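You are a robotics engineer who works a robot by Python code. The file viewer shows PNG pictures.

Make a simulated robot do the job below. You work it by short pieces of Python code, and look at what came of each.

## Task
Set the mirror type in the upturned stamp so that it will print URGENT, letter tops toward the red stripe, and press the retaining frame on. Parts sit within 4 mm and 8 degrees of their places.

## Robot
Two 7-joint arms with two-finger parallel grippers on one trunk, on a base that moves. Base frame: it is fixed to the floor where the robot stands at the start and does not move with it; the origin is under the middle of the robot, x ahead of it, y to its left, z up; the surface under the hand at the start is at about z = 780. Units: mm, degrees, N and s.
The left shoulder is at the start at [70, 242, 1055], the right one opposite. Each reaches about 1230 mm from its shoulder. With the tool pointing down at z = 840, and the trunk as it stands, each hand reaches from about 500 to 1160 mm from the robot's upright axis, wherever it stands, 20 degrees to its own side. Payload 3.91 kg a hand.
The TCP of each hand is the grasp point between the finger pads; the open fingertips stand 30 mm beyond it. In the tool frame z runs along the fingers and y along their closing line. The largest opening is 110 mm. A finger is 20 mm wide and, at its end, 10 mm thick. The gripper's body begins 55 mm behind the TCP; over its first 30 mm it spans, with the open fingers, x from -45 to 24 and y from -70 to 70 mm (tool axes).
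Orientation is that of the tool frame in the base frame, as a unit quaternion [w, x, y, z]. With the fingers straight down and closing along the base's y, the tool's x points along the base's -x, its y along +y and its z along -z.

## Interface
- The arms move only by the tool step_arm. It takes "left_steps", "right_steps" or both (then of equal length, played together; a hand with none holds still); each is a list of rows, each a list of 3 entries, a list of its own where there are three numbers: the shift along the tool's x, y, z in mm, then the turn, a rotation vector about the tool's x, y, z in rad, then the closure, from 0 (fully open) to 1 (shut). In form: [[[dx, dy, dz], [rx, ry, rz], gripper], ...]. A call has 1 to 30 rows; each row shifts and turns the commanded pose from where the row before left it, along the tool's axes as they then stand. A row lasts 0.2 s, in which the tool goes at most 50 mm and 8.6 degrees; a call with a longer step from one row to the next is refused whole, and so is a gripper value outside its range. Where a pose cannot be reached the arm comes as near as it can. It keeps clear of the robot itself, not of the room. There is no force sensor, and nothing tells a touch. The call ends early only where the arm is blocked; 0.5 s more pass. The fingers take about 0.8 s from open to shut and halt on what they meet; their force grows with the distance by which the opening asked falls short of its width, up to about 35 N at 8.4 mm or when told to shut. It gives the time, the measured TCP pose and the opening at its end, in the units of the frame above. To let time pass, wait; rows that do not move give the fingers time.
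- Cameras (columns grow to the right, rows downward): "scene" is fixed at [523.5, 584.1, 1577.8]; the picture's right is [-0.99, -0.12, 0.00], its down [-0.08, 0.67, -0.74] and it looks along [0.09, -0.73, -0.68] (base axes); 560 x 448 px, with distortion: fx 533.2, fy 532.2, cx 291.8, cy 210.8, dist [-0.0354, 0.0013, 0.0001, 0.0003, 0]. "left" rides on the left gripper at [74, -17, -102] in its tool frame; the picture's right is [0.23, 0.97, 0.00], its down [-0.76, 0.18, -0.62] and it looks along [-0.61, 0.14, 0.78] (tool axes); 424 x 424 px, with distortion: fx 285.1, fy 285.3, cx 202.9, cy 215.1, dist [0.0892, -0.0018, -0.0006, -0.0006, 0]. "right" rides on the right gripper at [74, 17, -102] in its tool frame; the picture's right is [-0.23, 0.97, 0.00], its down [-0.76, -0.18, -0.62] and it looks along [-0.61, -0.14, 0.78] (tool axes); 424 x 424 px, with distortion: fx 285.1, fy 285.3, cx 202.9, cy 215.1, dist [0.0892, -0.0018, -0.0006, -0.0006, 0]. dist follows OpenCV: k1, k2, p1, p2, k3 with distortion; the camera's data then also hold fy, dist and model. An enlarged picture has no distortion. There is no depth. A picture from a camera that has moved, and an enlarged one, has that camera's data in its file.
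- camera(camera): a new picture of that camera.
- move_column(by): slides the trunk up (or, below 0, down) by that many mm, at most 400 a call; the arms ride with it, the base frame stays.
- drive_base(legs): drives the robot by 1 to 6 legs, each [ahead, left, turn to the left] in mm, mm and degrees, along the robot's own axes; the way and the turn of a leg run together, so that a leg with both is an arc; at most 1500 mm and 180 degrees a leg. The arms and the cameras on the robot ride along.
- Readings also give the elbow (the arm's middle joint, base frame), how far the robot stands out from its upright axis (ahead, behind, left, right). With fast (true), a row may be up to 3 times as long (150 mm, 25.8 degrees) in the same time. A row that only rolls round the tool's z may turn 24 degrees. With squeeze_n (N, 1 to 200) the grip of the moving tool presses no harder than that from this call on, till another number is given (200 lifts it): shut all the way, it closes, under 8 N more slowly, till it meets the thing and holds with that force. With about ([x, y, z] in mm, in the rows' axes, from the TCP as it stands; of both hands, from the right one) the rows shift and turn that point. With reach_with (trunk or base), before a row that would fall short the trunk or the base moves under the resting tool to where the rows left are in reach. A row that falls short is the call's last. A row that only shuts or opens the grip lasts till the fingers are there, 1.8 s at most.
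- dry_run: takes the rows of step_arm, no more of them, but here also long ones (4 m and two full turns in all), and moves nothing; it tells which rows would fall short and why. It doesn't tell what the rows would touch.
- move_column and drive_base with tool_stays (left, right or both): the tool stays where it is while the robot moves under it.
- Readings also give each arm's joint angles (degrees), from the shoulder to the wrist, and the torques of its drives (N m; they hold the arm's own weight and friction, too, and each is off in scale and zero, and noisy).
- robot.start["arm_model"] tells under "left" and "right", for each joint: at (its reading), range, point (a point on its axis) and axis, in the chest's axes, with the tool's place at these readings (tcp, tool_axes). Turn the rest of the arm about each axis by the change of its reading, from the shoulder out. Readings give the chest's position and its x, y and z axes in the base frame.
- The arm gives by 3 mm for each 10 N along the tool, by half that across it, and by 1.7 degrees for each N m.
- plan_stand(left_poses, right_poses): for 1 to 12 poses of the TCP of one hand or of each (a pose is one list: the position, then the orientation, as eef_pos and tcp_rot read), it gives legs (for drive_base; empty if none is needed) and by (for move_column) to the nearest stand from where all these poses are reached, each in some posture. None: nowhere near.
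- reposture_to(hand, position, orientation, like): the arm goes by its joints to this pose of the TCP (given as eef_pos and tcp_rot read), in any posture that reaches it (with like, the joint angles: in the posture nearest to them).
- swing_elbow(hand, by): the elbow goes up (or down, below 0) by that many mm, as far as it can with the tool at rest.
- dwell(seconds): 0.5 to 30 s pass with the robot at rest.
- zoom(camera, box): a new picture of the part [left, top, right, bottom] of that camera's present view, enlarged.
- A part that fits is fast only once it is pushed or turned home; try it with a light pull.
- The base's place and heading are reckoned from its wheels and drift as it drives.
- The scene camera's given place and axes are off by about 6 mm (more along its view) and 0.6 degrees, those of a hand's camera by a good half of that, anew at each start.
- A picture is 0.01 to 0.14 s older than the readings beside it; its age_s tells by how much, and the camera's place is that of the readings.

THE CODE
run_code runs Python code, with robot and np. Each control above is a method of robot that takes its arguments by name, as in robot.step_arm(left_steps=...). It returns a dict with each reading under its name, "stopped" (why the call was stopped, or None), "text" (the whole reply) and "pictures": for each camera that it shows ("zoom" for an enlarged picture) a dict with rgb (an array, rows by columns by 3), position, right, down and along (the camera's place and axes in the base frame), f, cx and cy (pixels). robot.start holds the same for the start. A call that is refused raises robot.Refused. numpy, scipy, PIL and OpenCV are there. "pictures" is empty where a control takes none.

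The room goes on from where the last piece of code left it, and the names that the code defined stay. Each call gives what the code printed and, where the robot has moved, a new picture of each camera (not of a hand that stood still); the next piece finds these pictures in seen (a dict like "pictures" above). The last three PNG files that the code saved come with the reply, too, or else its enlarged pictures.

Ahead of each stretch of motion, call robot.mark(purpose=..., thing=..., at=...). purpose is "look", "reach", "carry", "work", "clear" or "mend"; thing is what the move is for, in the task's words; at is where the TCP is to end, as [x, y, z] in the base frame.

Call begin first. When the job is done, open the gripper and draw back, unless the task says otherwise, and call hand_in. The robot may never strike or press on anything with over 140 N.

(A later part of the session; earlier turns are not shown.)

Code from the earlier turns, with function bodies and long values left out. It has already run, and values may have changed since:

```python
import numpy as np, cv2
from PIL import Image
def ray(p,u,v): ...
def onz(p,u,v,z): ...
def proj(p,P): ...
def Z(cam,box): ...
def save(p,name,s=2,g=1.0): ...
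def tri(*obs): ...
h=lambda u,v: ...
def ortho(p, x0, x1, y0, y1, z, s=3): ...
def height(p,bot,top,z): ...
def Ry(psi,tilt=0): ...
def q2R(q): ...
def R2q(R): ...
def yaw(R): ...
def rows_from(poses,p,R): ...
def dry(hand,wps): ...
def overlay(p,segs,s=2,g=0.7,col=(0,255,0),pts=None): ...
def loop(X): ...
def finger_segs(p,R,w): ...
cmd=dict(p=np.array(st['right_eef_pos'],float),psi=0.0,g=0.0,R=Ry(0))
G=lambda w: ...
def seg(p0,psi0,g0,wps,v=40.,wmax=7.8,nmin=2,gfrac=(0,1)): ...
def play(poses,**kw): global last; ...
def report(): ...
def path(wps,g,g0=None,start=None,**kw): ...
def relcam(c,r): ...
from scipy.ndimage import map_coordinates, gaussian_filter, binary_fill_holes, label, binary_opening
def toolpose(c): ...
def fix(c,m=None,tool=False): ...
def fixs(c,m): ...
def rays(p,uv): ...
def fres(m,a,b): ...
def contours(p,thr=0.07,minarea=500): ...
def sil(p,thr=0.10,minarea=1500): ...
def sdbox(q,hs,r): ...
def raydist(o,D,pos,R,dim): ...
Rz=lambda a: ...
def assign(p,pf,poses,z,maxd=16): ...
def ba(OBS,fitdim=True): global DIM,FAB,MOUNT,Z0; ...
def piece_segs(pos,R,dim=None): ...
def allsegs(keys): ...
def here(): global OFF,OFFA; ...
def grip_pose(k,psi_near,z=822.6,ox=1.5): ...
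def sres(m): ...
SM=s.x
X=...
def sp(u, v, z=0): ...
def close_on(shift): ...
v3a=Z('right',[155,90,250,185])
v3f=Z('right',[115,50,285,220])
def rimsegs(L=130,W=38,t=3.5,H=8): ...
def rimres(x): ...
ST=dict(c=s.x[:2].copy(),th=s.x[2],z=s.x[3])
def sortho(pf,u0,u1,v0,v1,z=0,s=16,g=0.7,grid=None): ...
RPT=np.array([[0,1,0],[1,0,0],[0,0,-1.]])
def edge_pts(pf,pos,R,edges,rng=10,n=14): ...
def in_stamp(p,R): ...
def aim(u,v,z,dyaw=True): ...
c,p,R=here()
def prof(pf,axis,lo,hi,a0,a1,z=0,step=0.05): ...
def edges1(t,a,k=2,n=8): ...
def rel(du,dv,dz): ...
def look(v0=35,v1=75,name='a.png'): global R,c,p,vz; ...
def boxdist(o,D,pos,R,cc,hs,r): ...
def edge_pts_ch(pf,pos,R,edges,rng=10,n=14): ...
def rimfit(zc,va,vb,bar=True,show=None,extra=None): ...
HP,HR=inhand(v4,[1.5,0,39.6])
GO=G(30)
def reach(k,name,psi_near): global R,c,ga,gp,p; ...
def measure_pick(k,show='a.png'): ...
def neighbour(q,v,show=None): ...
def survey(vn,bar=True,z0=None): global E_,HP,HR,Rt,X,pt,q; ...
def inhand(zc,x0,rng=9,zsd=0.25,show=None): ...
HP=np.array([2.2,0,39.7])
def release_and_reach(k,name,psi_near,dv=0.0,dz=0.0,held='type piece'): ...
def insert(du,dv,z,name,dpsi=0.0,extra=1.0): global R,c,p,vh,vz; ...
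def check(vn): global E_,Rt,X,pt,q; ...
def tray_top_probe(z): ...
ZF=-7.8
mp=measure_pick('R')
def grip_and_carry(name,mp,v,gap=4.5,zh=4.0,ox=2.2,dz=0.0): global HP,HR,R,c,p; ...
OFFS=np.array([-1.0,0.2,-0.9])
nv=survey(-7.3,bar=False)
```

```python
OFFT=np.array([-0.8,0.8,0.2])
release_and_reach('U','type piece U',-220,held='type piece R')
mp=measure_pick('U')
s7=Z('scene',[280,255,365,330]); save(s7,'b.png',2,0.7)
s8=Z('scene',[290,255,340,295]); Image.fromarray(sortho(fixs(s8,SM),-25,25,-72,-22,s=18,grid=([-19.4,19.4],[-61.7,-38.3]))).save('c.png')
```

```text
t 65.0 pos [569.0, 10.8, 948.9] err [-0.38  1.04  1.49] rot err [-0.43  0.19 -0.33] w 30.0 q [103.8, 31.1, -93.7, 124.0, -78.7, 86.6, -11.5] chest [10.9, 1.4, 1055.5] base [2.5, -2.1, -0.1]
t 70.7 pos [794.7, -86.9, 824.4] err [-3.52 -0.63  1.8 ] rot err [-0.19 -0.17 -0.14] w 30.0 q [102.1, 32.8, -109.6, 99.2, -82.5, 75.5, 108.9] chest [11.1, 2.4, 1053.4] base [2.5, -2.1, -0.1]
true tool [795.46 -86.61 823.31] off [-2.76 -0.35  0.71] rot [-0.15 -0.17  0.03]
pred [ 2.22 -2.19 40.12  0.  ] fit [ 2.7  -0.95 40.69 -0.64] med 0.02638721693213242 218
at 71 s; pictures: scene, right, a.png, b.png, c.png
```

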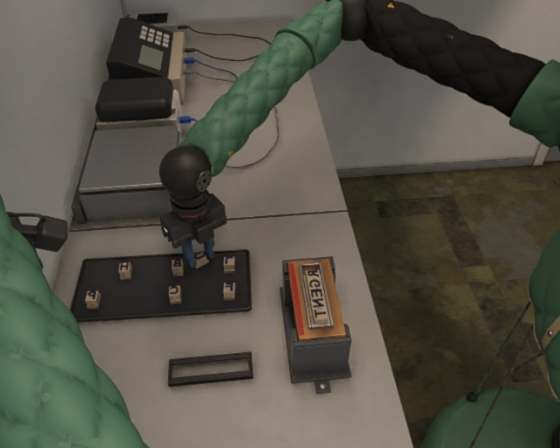

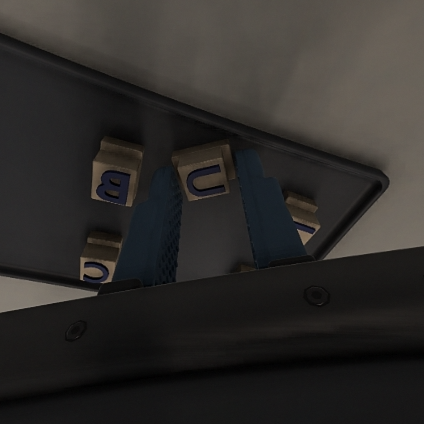

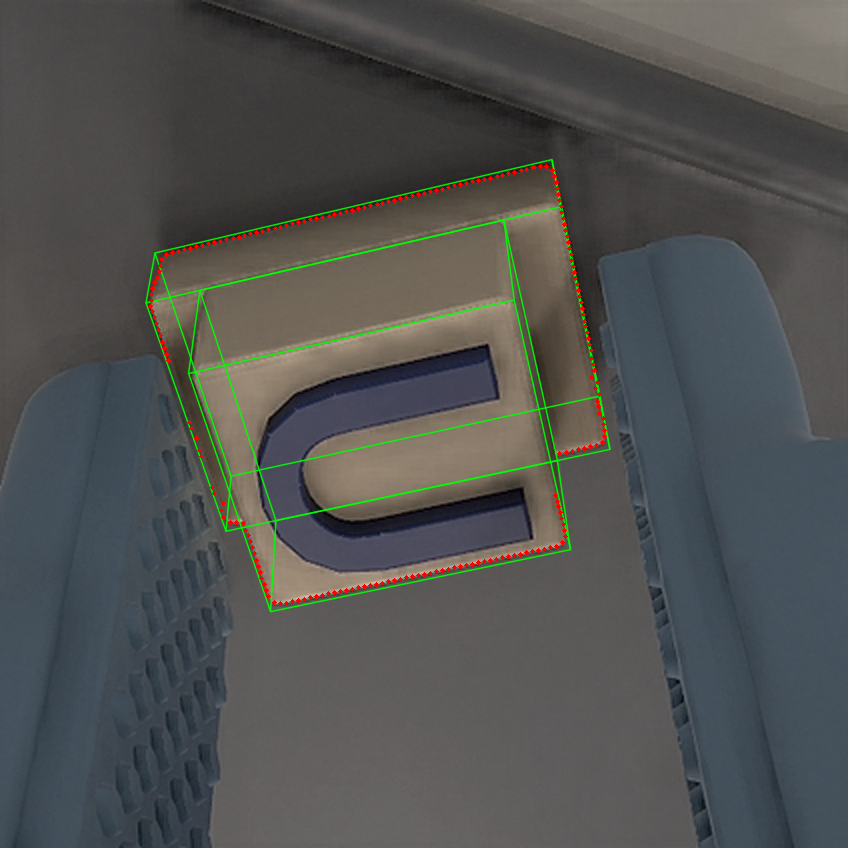

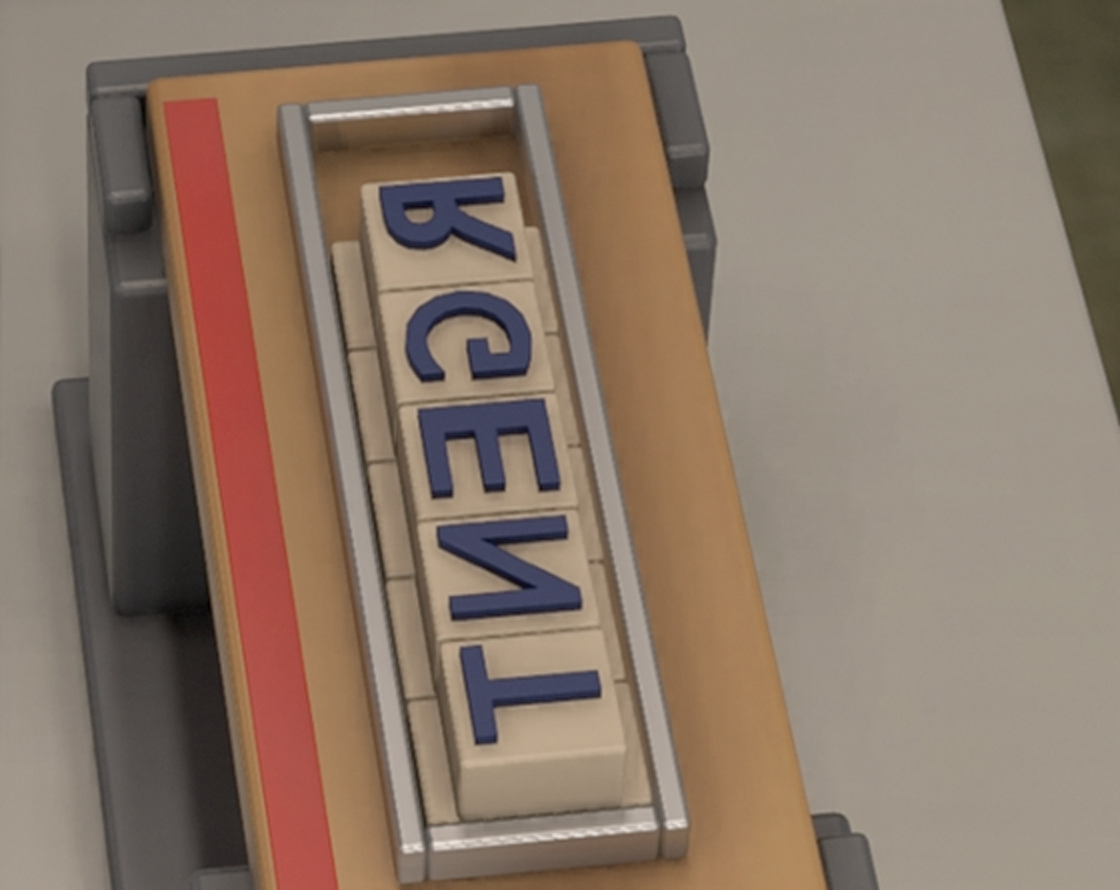

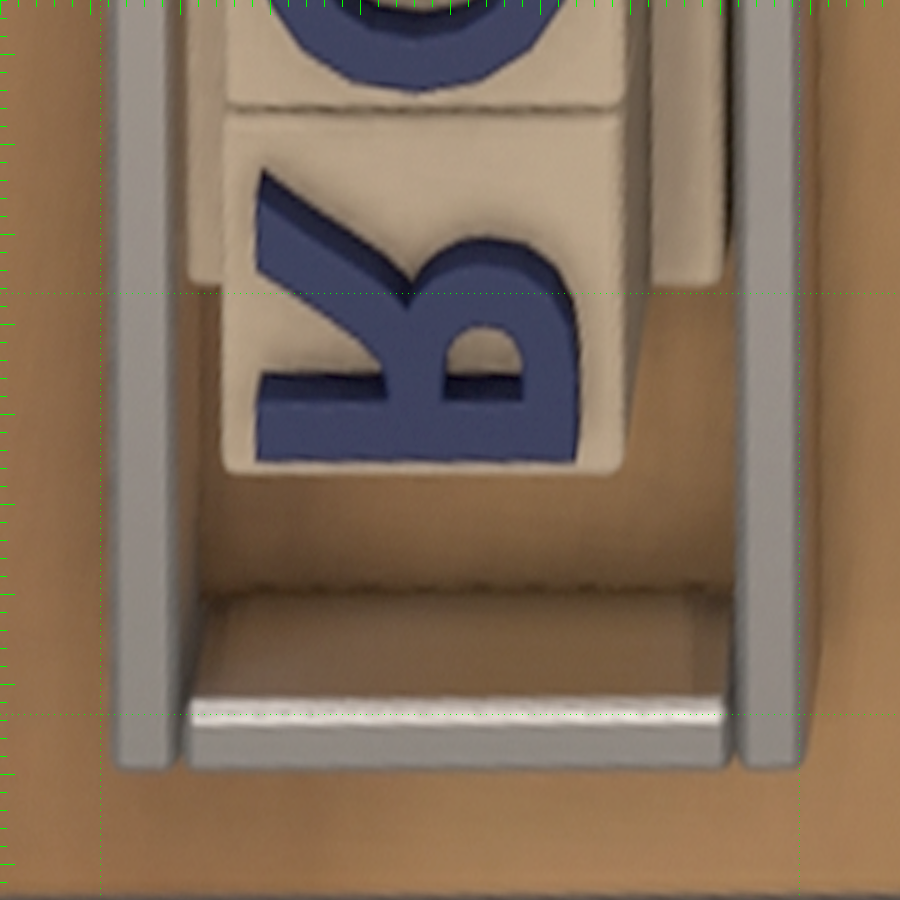

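```python
OFFS=np.array([-1.7,0.0,-1.2])
grip_and_carry('type piece U',mp,-47.6,gap=4.3,zh=4.8,dz=-0.5)
vz=Z('right',[140,60,285,210]); vh=Z('right',[160,125,250,215])
nv=survey(-27.3,bar=False)
```

```text
t 72.2 pos [796.4, -86.7, 823.5] err [-2.84 -0.76  1.4 ] rot err [-0.27  0.24 -0.03] w 21.1 q [102.0, 32.5, -109.6, 98.8, -82.3, 75.7, 108.6] chest [11.0, 2.6, 1053.4] base [2.5, -2.1, -0.1]
t 78.9 pos [573.8, -15.6, 931.4] err [-1.6   0.47  1.42] rot err [-0.18  0.14 -0.07] w 21.1 q [103.3, 34.0, -95.4, 125.2, -80.3, 85.6, -13.6] chest [11.2, 1.3, 1057.0] base [2.5, -2.1, -0.1]
true tool [573.43 -15.63 930.4 ] off [-1.96  0.44  0.43] rot [-0.31  0.08  0.01]
in hand [ 1.52 -0.16 40.11 -0.    0.05 -0.15] rms 0.07
cam corr [ 0.34  0.   -1.82] rms 0.05
piece [ -0.07 -52.29   4.69] angles [-0.22  0.14  0.15] neighbour v [-27.23 -27.28] gap [5.06 5.01]
at 79 s; pictures: scene, right, a.png, b.png
```

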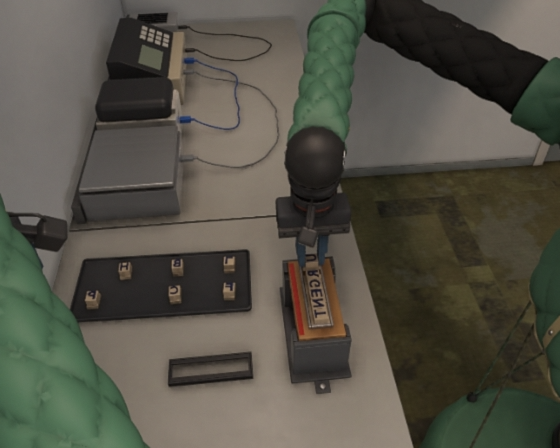

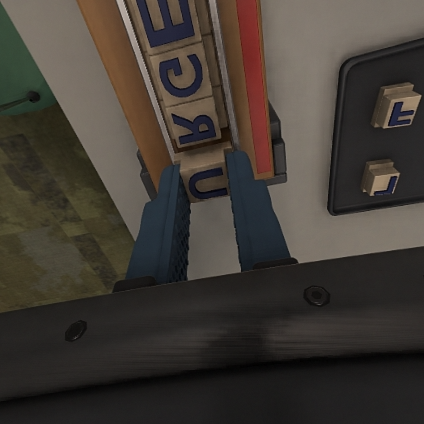

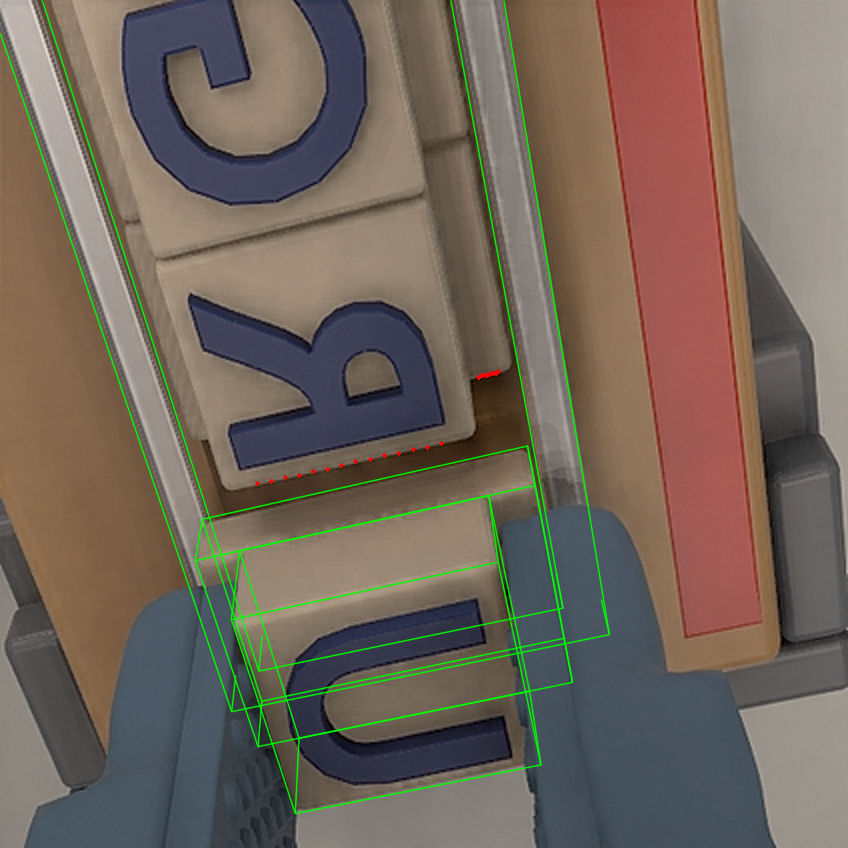

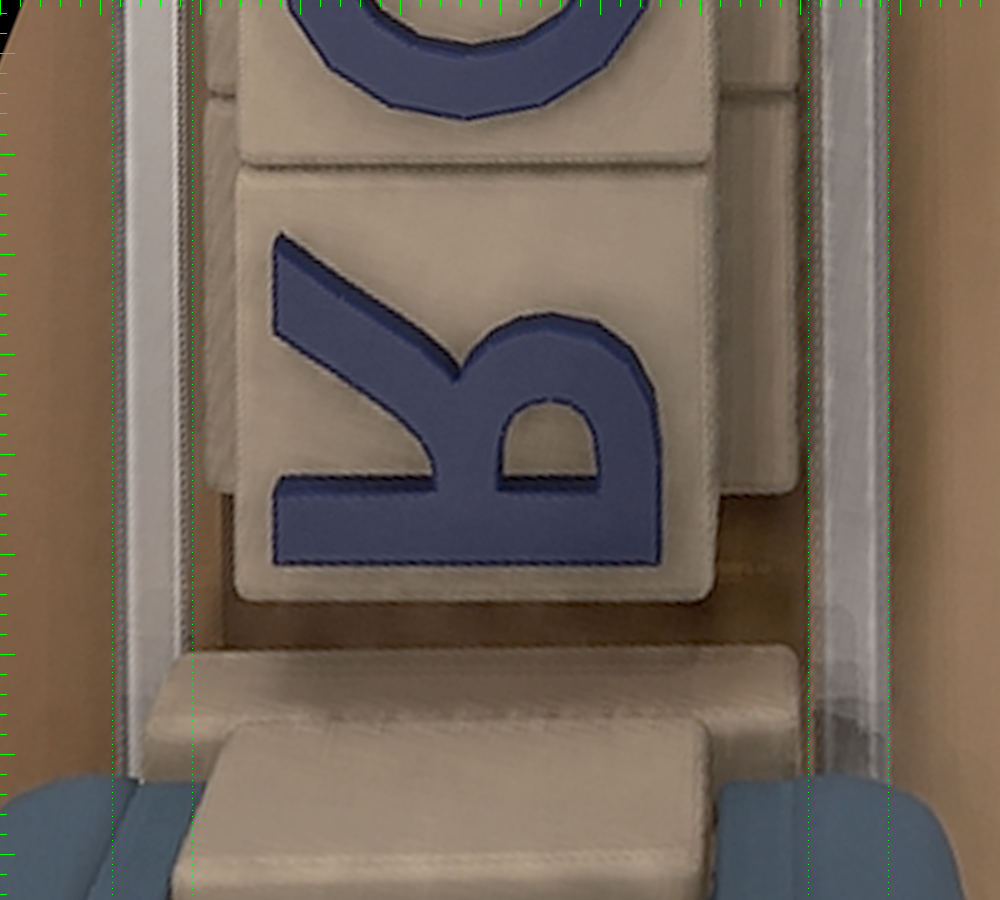

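```python
p0=cmd['p'].copy(); a0=cmd['psi']; D=X[2]-ZF; du=0.05
robot.mark(purpose='carry',thing='type piece U',at=(p+rel(0,4.5,-D)).tolist())
W=[(du,2.0,-0.3),(du,4.2,-1.2),(du,5.0,-2.6),(du,5.0,-5.5),(du,5.0,-9),(du,5.0,-D+0.8),(du,5.0,-D-0.7)]
play([(p0+rel(*w),a0,1) for w in W]); c,p,R=here()
vz=Z('right',[140,60,285,210]); vh=Z('right',[160,125,250,215]); check(-27.3)
```

```text
t 80.7 pos [573.0, -12.5, 916.7] err [-1.24 -1.3  -0.09] rot err [-0.32 -0.04 -0.23] w 21.1 q [102.4, 33.5, -96.0, 125.2, -81.7, 85.0, -12.9] chest [11.2, 1.3, 1057.1] base [2.5, -2.1, -0.1]
true tool [572.84 -11.76 917.52] off [-1.4  -0.56  0.73] rot [-0.32 -0.02 -0.12]
cam corr [-0.12  0.   -2.2 ] rms 0.05
[ -0.11 -48.41  -8.57] [-0.26  0.05  0.02]
at 81 s; pictures: scene, right, a.png, b.png
```

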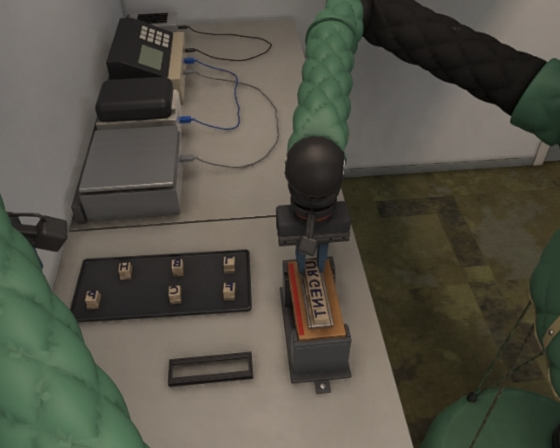

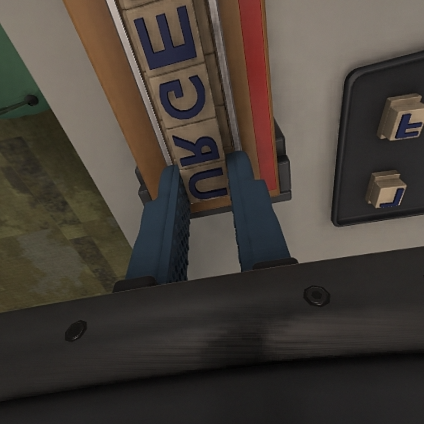

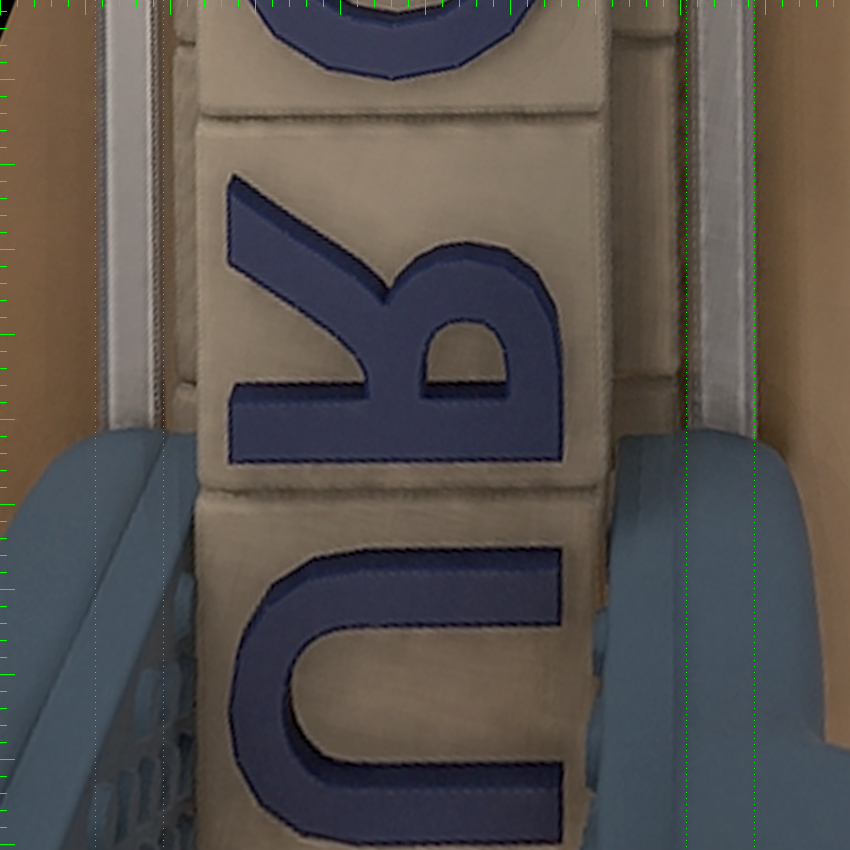

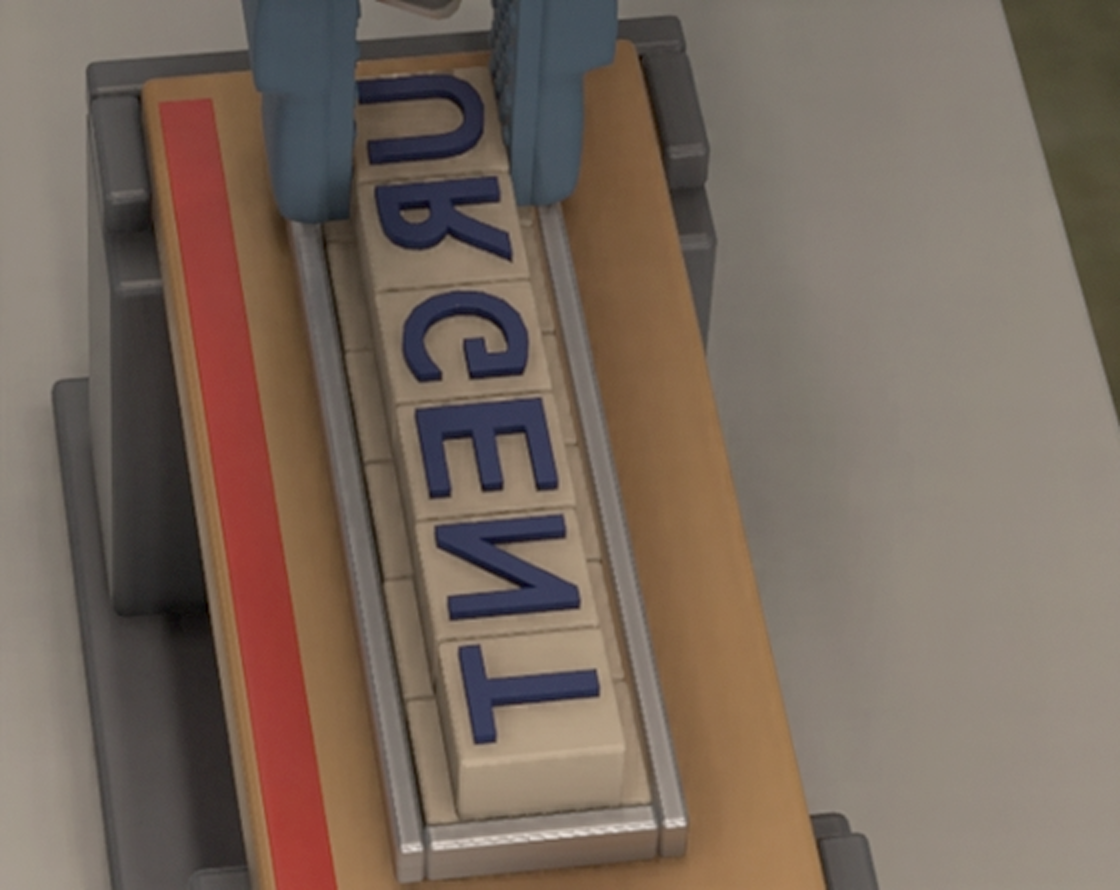

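```python
zf2=Z('scene',[160,335,260,405])
release_and_reach(None,None,0,held='type piece U')
FC=np.array([719.8,141.0]); FTH=14.1; fa=FTH-180
gp=np.r_[FC,813.8]+Ry(fa)[:,0]*7; t=gp-np.array([-1.2,0.3,0.3]); p0=cmd['p'].copy(); a0=cmd['psi']
robot.mark(purpose='reach',thing='retaining frame',at=gp.tolist())
GF=G(58)
m=p0+(t-p0)*0.55; m[2]=952
P=path([(m,a0+(fa-a0)*0.5),(t+[-4,-4,70],fa+3),(t+[0,0,28],fa)],GF,g0=GO,v=42)+[(t+[0,0,z_],fa,GF) for z_ in (17,8,2,0)]
play(P); c,p,R=here()
g1=Z('right',[100,0,290,190]); g2=Z('right',[140,130,310,300])
save(g1,'a.png',2,0.5); save(g2,'b.png',2,0.5); s9=Z('scene',[280,255,365,335]); save(s9,'c.png',2,0.7)
```

```text
t 82.2 pos [571.6, -11.3, 947.9] err [-2.64 -0.1   1.11] rot err [-0.25  0.05 -0.23] w 30.2 q [104.0, 33.5, -94.0, 124.7, -78.9, 86.7, -13.3] chest [11.1, 1.5, 1057.0] base [2.5, -2.1, -0.1]
t 86.3 pos [725.4, 142.2, 814.5] err [-2.39 -0.21  1.  ] rot err [-0.14  0.21  0.15] w 58.2 q [99.5, 13.2, -105.9, 96.0, -82.4, 75.6, 66.4] chest [11.0, 2.3, 1053.8] base [2.5, -2.1, -0.1]
true tool [725.77 142.53 813.64] off [-2.01  0.12  0.14] rot [-0.28  0.25  0.09]
at 86 s; pictures: scene, right, a.png, b.png, c.png
```

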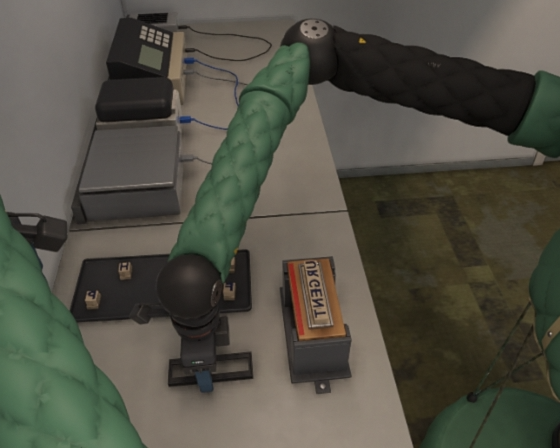

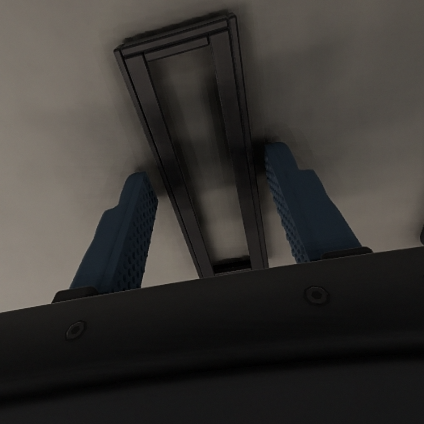

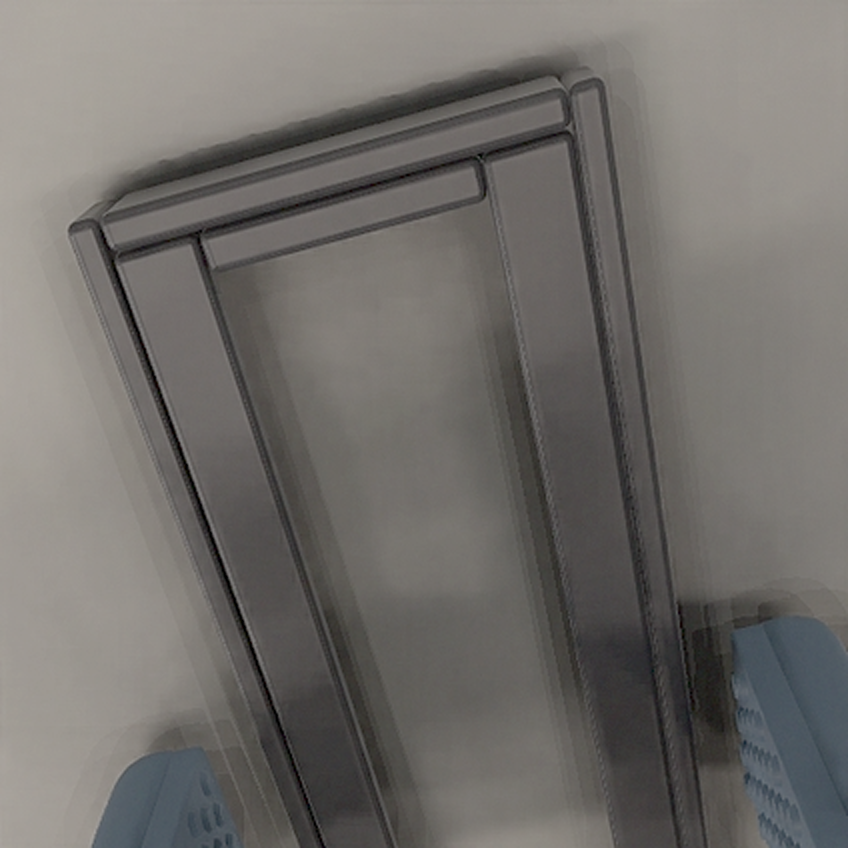

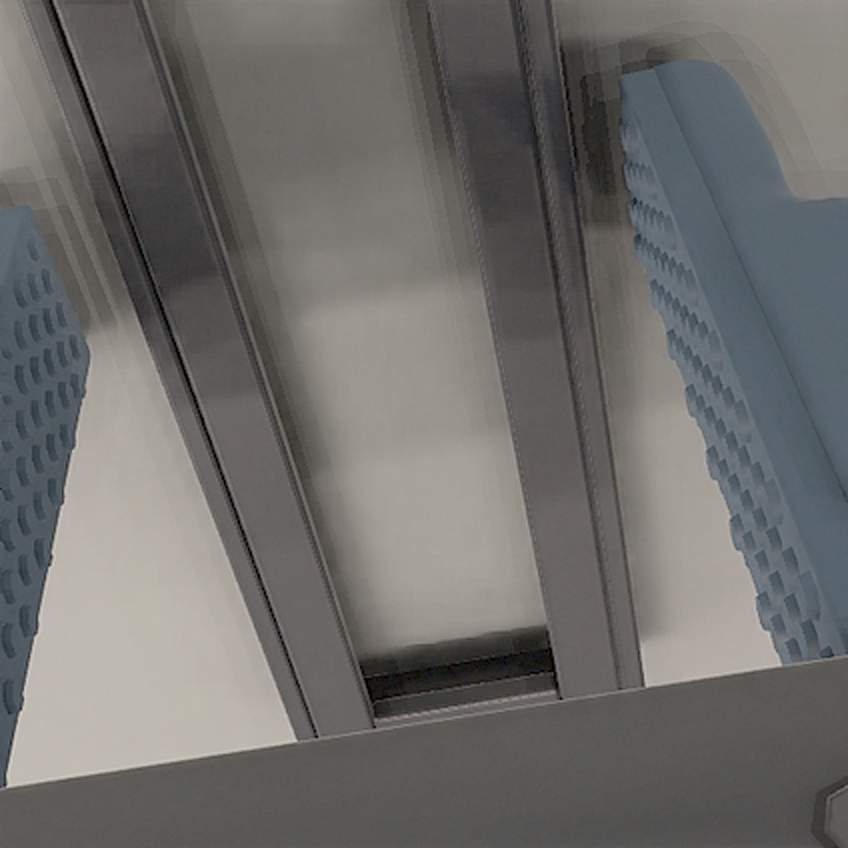

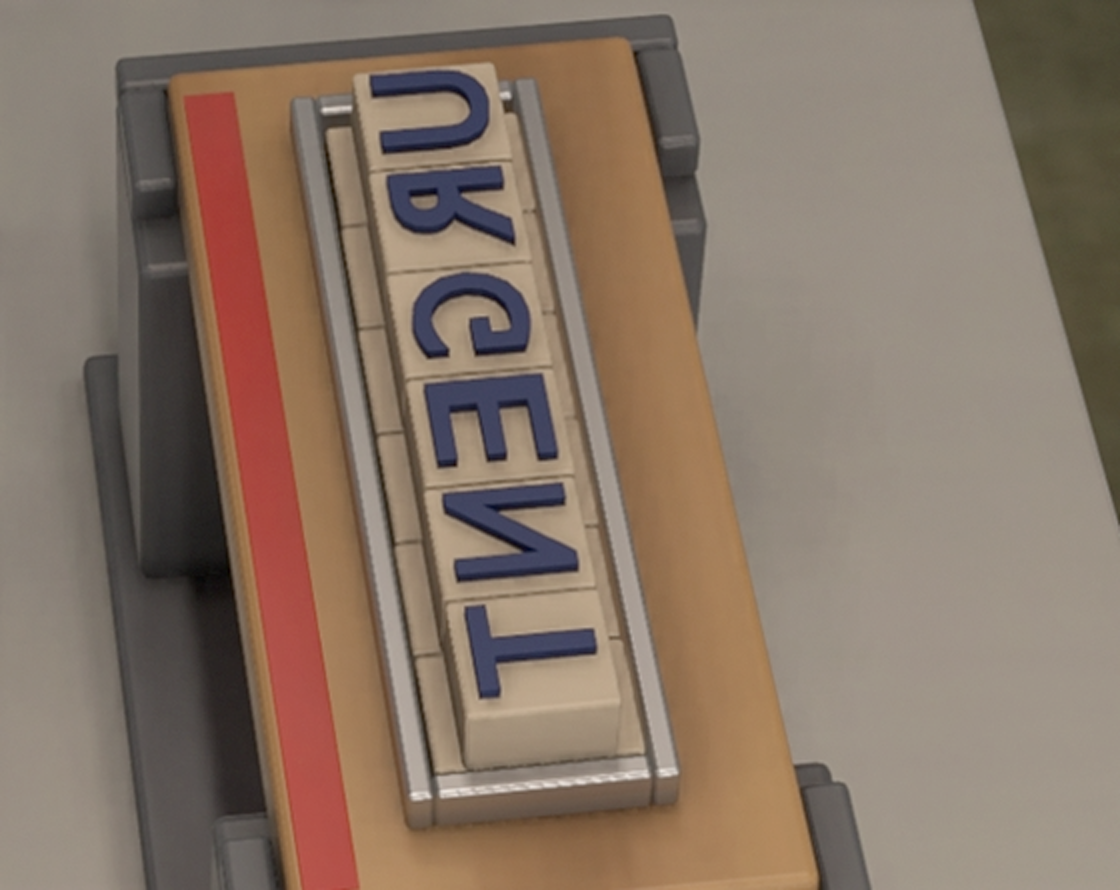

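```python
def gortho(pf,O,Rm,u0,u1,v0,v1,z=0,s=16,g=0.6,grid=None):
    us=np.arange(u0,u1,1/s)+0.5/s; vs=np.arange(v1,v0,-1/s)-0.5/s; V,U=np.meshgrid(vs,us,indexing='ij')
    X=np.stack([U.ravel(),V.ravel(),np.full(U.size,z)],1)@Rm.T+O
    uv=proj(pf,X).astype(np.float32); a=cv2.remap(pf['rgb'],uv[:,0].reshape(U.shape),uv[:,1].reshape(U.shape),cv2.INTER_CUBIC)
    a=(255*(a/255.)**g).astype(np.uint8)
    for u in range(int(np.ceil(u0)),int(u1)+1): cv2.line(a,(int((u-u0)*s),0),(int((u-u0)*s),14 if u%5==0 else 6),(0,255,0),1)
    for v in range(int(np.ceil(v0)),int(v1)+1): cv2.line(a,(0,int((v1-v)*s)),(14 if v%5==0 else 6,int((v1-v)*s)),(0,255,0),1)
    if grid:
        for u in grid[0]: a[::6,int((u-u0)*s)]=(0,255,0)
        for v in grid[1]: a[int((v1-v)*s),::6]=(0,255,0)
    return a
g3=Z('right',[105,0,250,90]); g4=Z('right',[190,210,280,290])
O=np.array([0,0,22.6])
Image.fromarray(gortho(fix(g3,tool=True),O,RPT,-27,27,45,70,s=20,g=0.5)).save('a.png')
Image.fromarray(gortho(fix(g4,tool=True),O,RPT,-27,27,-80,-50,s=20,g=0.5)).save('b.png')
pf=fixs(zf2,SM); Of=np.r_[FC,791]; Rf=Rz(FTH-90)
Image.fromarray(np.vstack([gortho(pf,Of,Rf,-27,27,52,72,s=20,g=0.5),gortho(pf,Of,Rf,-27,27,-72,-52,s=20,g=0.5)])).save('c.png')
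```

```text
at 86 s; pictures: a.png, b.png, c.png
```

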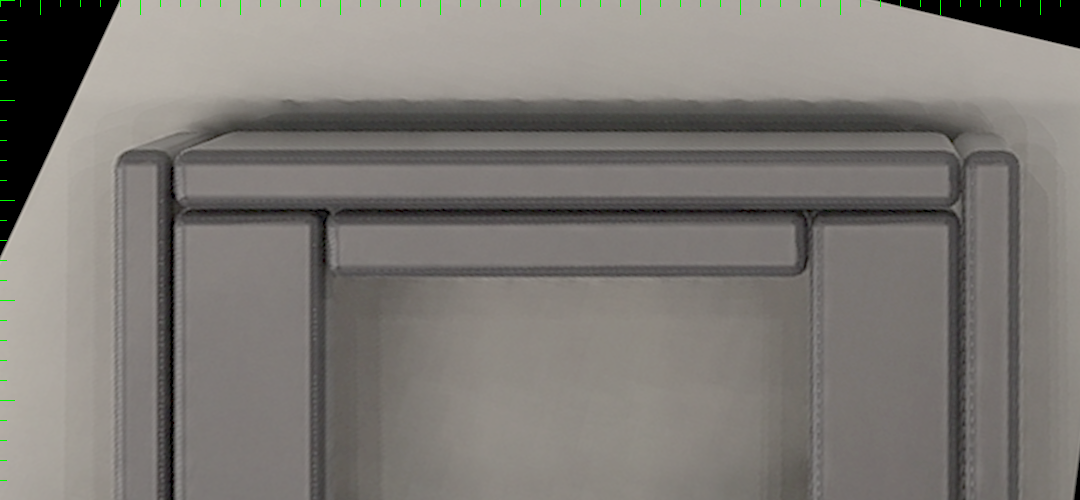

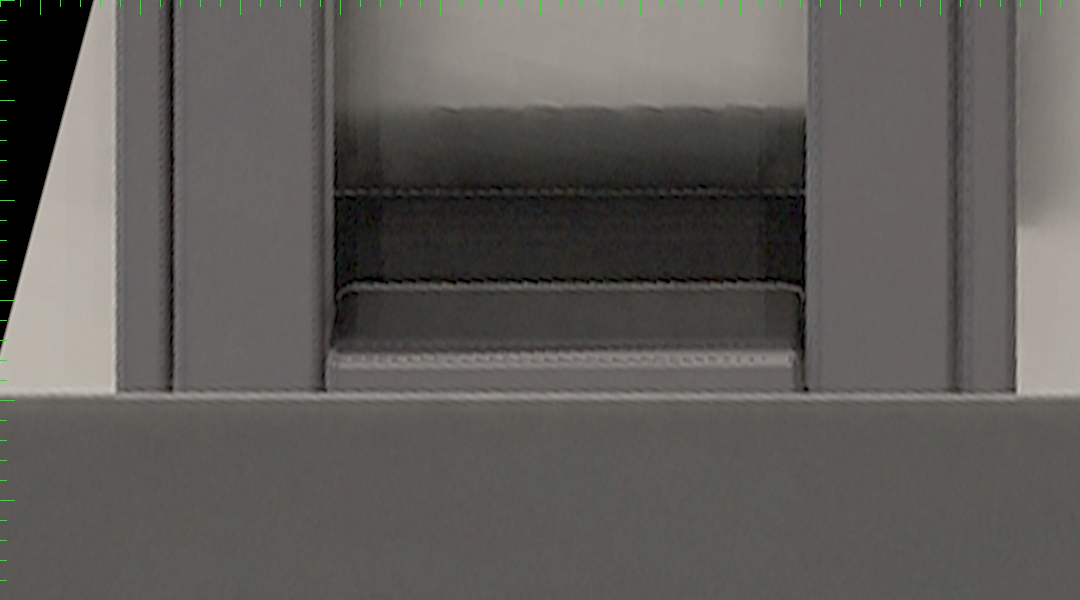

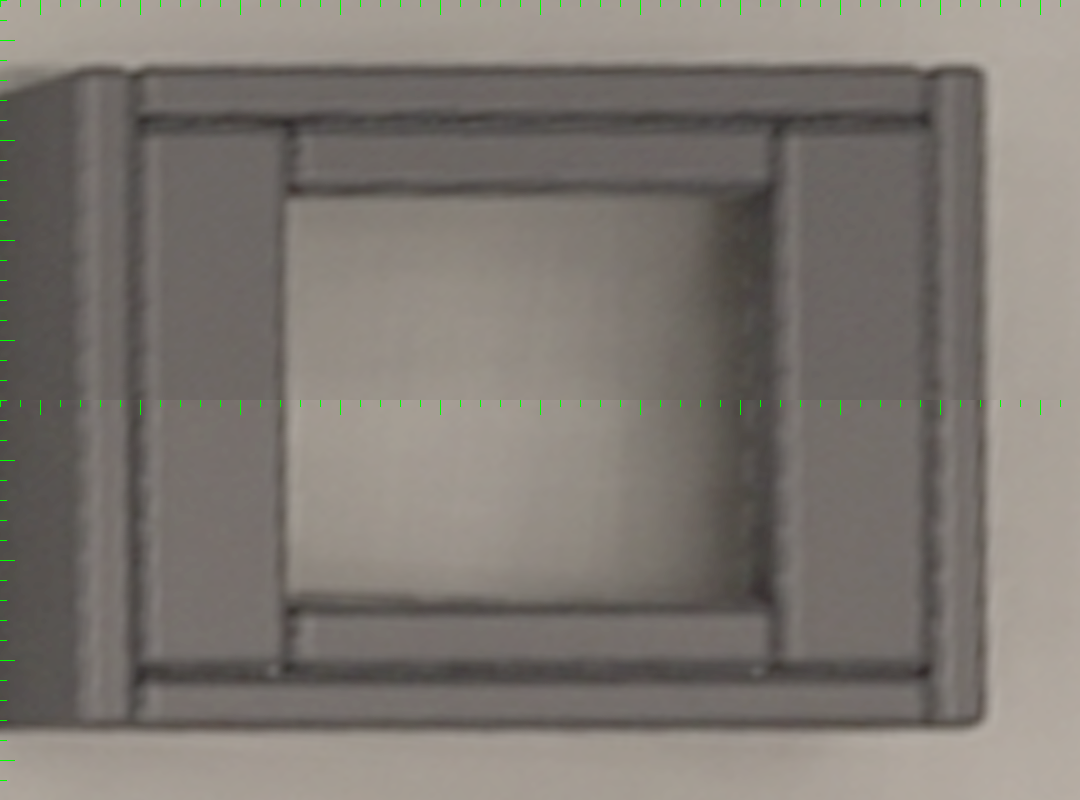

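```python
Rt=cmd['R']; sh=Rt[:,1]*1.4+[0,0,-1.4]; t=cmd['p']+sh
robot.mark(purpose='reach',thing='retaining frame',at=(p+sh).tolist())
r=play([(t,cmd['psi'],cmd['g']),(t,cmd['psi'],1.0)],squeeze_n=30); assert 41<r['right_width']<47
FP=np.array([-6.2,0,32.7])  # centre of the frame's underside in the tool frame
a1=ST['th']-90+0.1; tg=sp(0.2,0.6,18.5)-Ry(a1)@FP; t=tg-np.array([-1.4,0.2,-1.0]); p0=cmd['p'].copy(); a0=cmd['psi']
robot.mark(purpose='carry',thing='retaining frame',at=tg.tolist())
d=(t-p0)*[1,1,0]
P=path([(p0+[0,0,35],a0+2),(p0+d*0.15+[0,0,120],a0+(a1-a0)*0.4),(p0+d*0.7+[0,0,155],a0+(a1-a0)*0.88),(t+[0,0,22],a1)],1.0,v=42)+[(t+[0,0,z_],a1,1.0) for z_ in (13,6,1.5,0)]
play(P); c,p,R=here()
k1=Z('right',[90,0,300,170]); k2=Z('right',[150,150,300,290])
save(k1,'a.png',2,0.6); save(k2,'b.png',2,0.6); s10=Z('scene',[280,270,365,345]); save(s10,'c.png',2,0.6)
```

```text
t 87.4 pos [726.0, 140.5, 814.4] err [-2.13 -0.55  2.3 ] rot err [ 0.03 -0.23  0.04] w 44.7 q [99.5, 13.5, -105.9, 96.4, -82.9, 75.2, 66.6] chest [10.8, 2.1, 1053.8] base [2.5, -2.1, -0.1]
t 91.5 pos [559.4, 42.4, 936.7] err [-1.27 -0.5   0.71] rot err [-0.34  0.12 -0.17] w 44.7 q [103.8, 27.3, -94.3, 123.1, -79.1, 85.3, -8.9] chest [11.0, 2.0, 1051.9] base [2.5, -2.1, -0.1]
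true tool [558.75  42.63 936.48] off [-1.92 -0.27  0.5 ] rot [-0.21  0.12 -0.17]
at 92 s; pictures: scene, right, a.png, b.png, c.png
```

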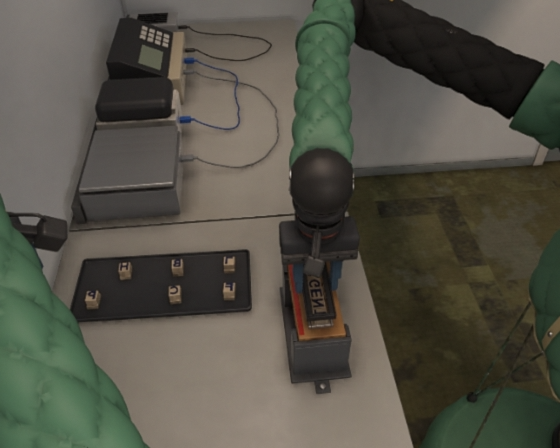

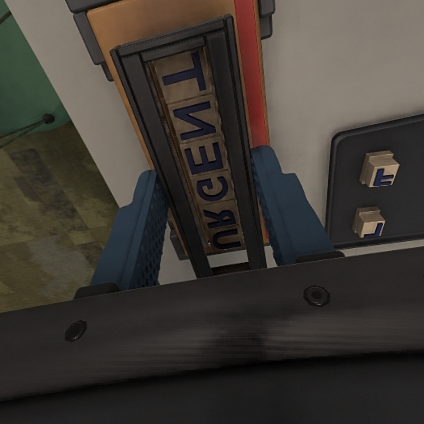

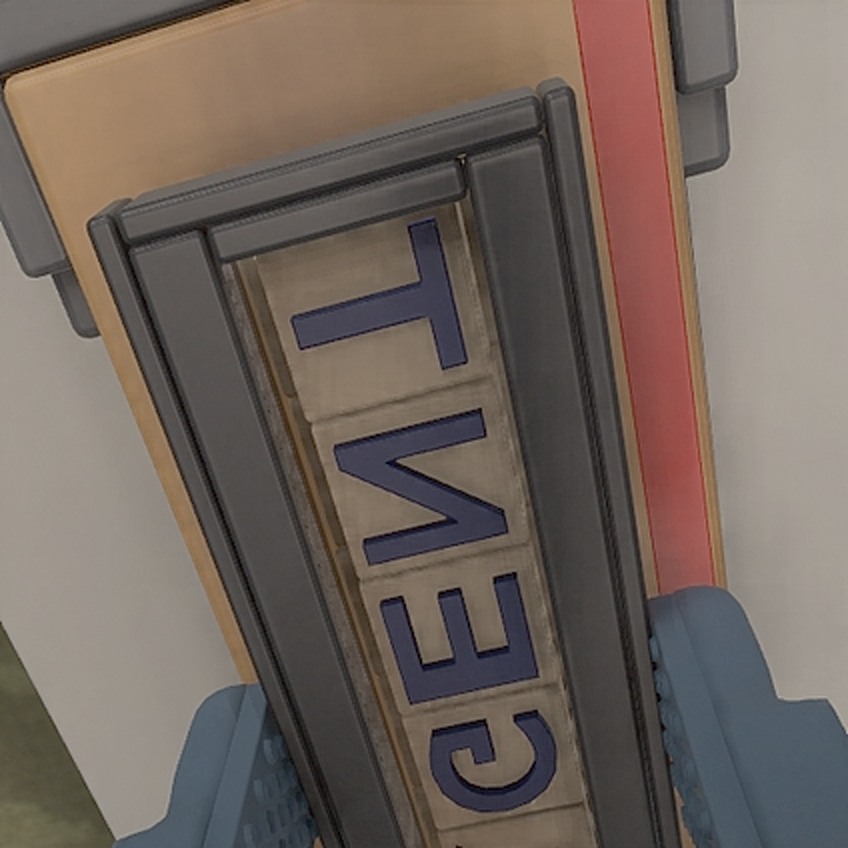

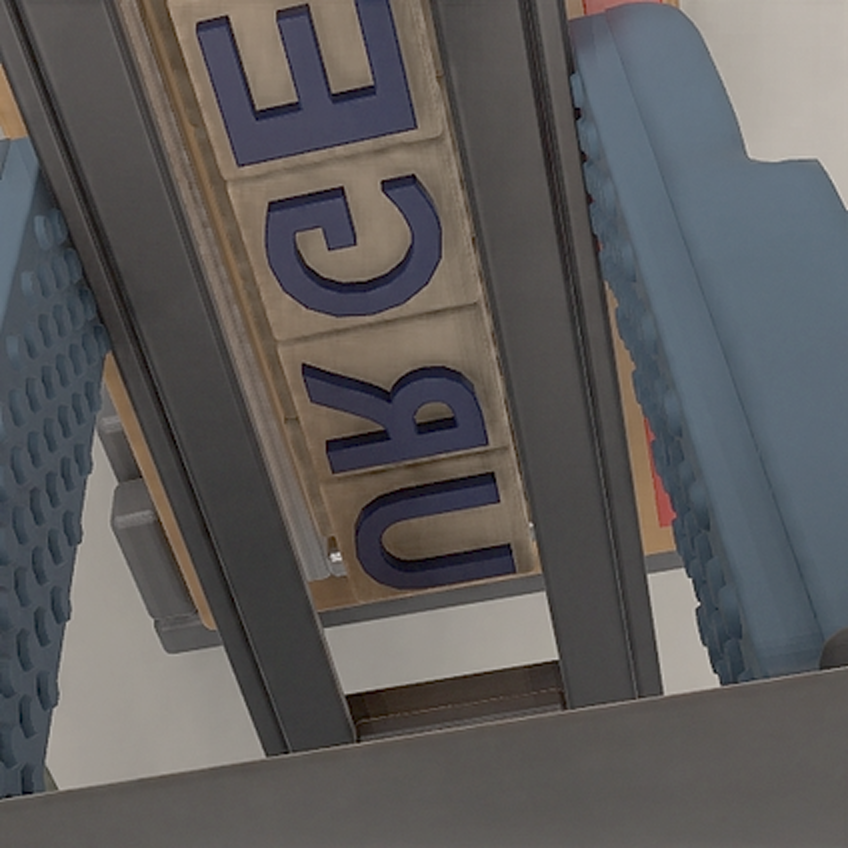

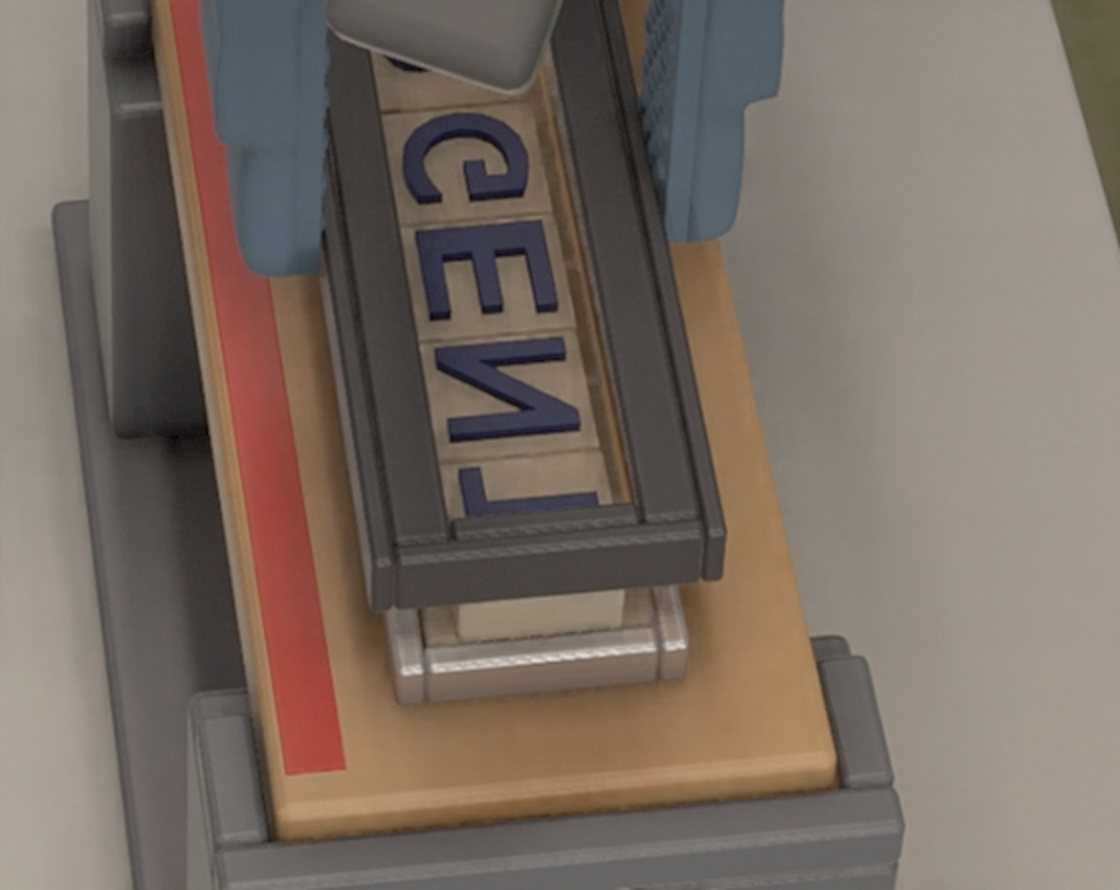

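```python
def gprof(pf,O,Rm,axis,lo,hi,a0,a1,z=0,step=0.04):
    t=np.arange(lo,hi,step); o=np.linspace(a0,a1,31); T,Oo=np.meshgrid(t,o)
    X=np.stack(([T.ravel(),Oo.ravel()] if axis=='u' else [Oo.ravel(),T.ravel()])+[np.full(T.size,z)],1)@Rm.T+O
    uv=proj(pf,X); a=np.stack([map_coordinates(pf['rgb'][...,k].astype(float),[uv[:,1],uv[:,0]],order=3,mode='nearest') for k in range(3)],-1).reshape(*T.shape,3).mean(0)
    return t,a
def step_at(t,a,w,sg):
    g=np.gradient(gaussian_filter(a@np.array(w,float),2.5))*sg; return float(t[g.argmax()])
def dip_at(t,a): return float(t[gaussian_filter(a.sum(1),2.5).argmin()])
S0=np.r_[ST['c'],ST['z']]; RS=Rz(ST['th'])
def stamp_feats(pf,vs):
    out=[]
    for v in vs:
        out.append([step_at(*gprof(pf,S0,RS,'u',24.5,29,v-3,v+3,-8),[0,-1,0],1),step_at(*gprof(pf,S0,RS,'u',31,35.0,v-3,v+3,-8),[0,1,0],1),step_at(*gprof(pf,S0,RS,'u',-38,-33,v-3,v+3,-8),[1,0,-1],1)])
    return np.array(out).round(2)
def rails(pf,vs):
    return np.array([[step_at(*gprof(pf,S0,RS,'u',-22,-17.5,v-3,v+3,-0.5),[1,0,-1],-1),step_at(*gprof(pf,S0,RS,'u',17.5,22,v-3,v+3,-0.5),[1,0,-1],1)] for v in vs]).round(2)
q,pt,Rt=rimfit(vz,-33,-19,bar=False); print('last view',rails(q,[-30,-20,-10,0]),stamp_feats(q,[-30,-20,-10]))
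q3,_,_=rimfit(v3a,50,64); qf=fix(v3f); qf['position']=q3['position']; print('first view',rails(qf,[60,52]),stamp_feats(qf,[70,60,52]))
ps9=fixs(s9,SM); print('scene',rails(ps9,[55,20,-20,-55]),stamp_feats(ps9,[55,20,-20,-55]))
pf=fix(k1); print('now',stamp_feats(pf,[60,45,30,18]))
print('grooves',[round(dip_at(*gprof(pf,S0,RS,'v',v-3,v+3,-7,7,11.5)),2) for v in (41.4,21.4,1.4)],[round(dip_at(*gprof(fix(k2),S0,RS,'v',v-2,v+3,-7,7,11.5)),2) for v in (1.4,-18.6)])
O=np.array([0,0,21.7])
Image.fromarray(gortho(fix(k1,tool=True),O,RPT,-27,27,20,70,s=18,g=0.5,grid=([-19.8,19.8],[]))).save('a.png')
Image.fromarray(gortho(fix(k2,tool=True),O,RPT,-27,27,-75,-45,s=18,g=0.5,grid=([-19.8,19.8],[]))).save('b.png')
Image.fromarray(sortho(pf,-40,40,5,82,z=-8,s=12)).save('c.png')
```

```text
cam corr [-0.11  0.   -2.16] rms 0.04
last view [[-19.32  19.42]
 [-19.4   19.34]
 [-19.48  19.3 ]
 [-17.8   19.42]] [[ 27.1   34.6  -37.64]
 [ 27.02  34.56 -36.12]
 [ 26.94  34.48 -34.64]]
cam corr [ 0.03 -0.74 -0.56] rms 0.03
first view [[-19.44  19.38]
 [-19.4   19.42]] [[ 27.02  34.44 -36.56]
 [ 27.06  34.48 -36.52]
 [ 27.06  34.48 -36.48]]
scene [[-19.28  19.46]
 [-19.    19.7 ]
 [-18.72  20.06]
 [-18.44  21.26]] [[ 27.18  34.36 -36.4 ]
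 [ 27.46  34.6  -36.16]
 [ 27.78  34.8  -35.88]
 [ 28.02  31.32 -35.72]]
now [[ 26.18  34.36 -37.84]
 [ 26.26  34.48 -37.8 ]
 [ 26.38  34.56 -37.76]
 [ 26.46  34.68 -37.68]]
grooves [38.44, 23.4, 2.8] [2.72, -19.32]
at 92 s; pictures: a.png, b.png, c.png
```

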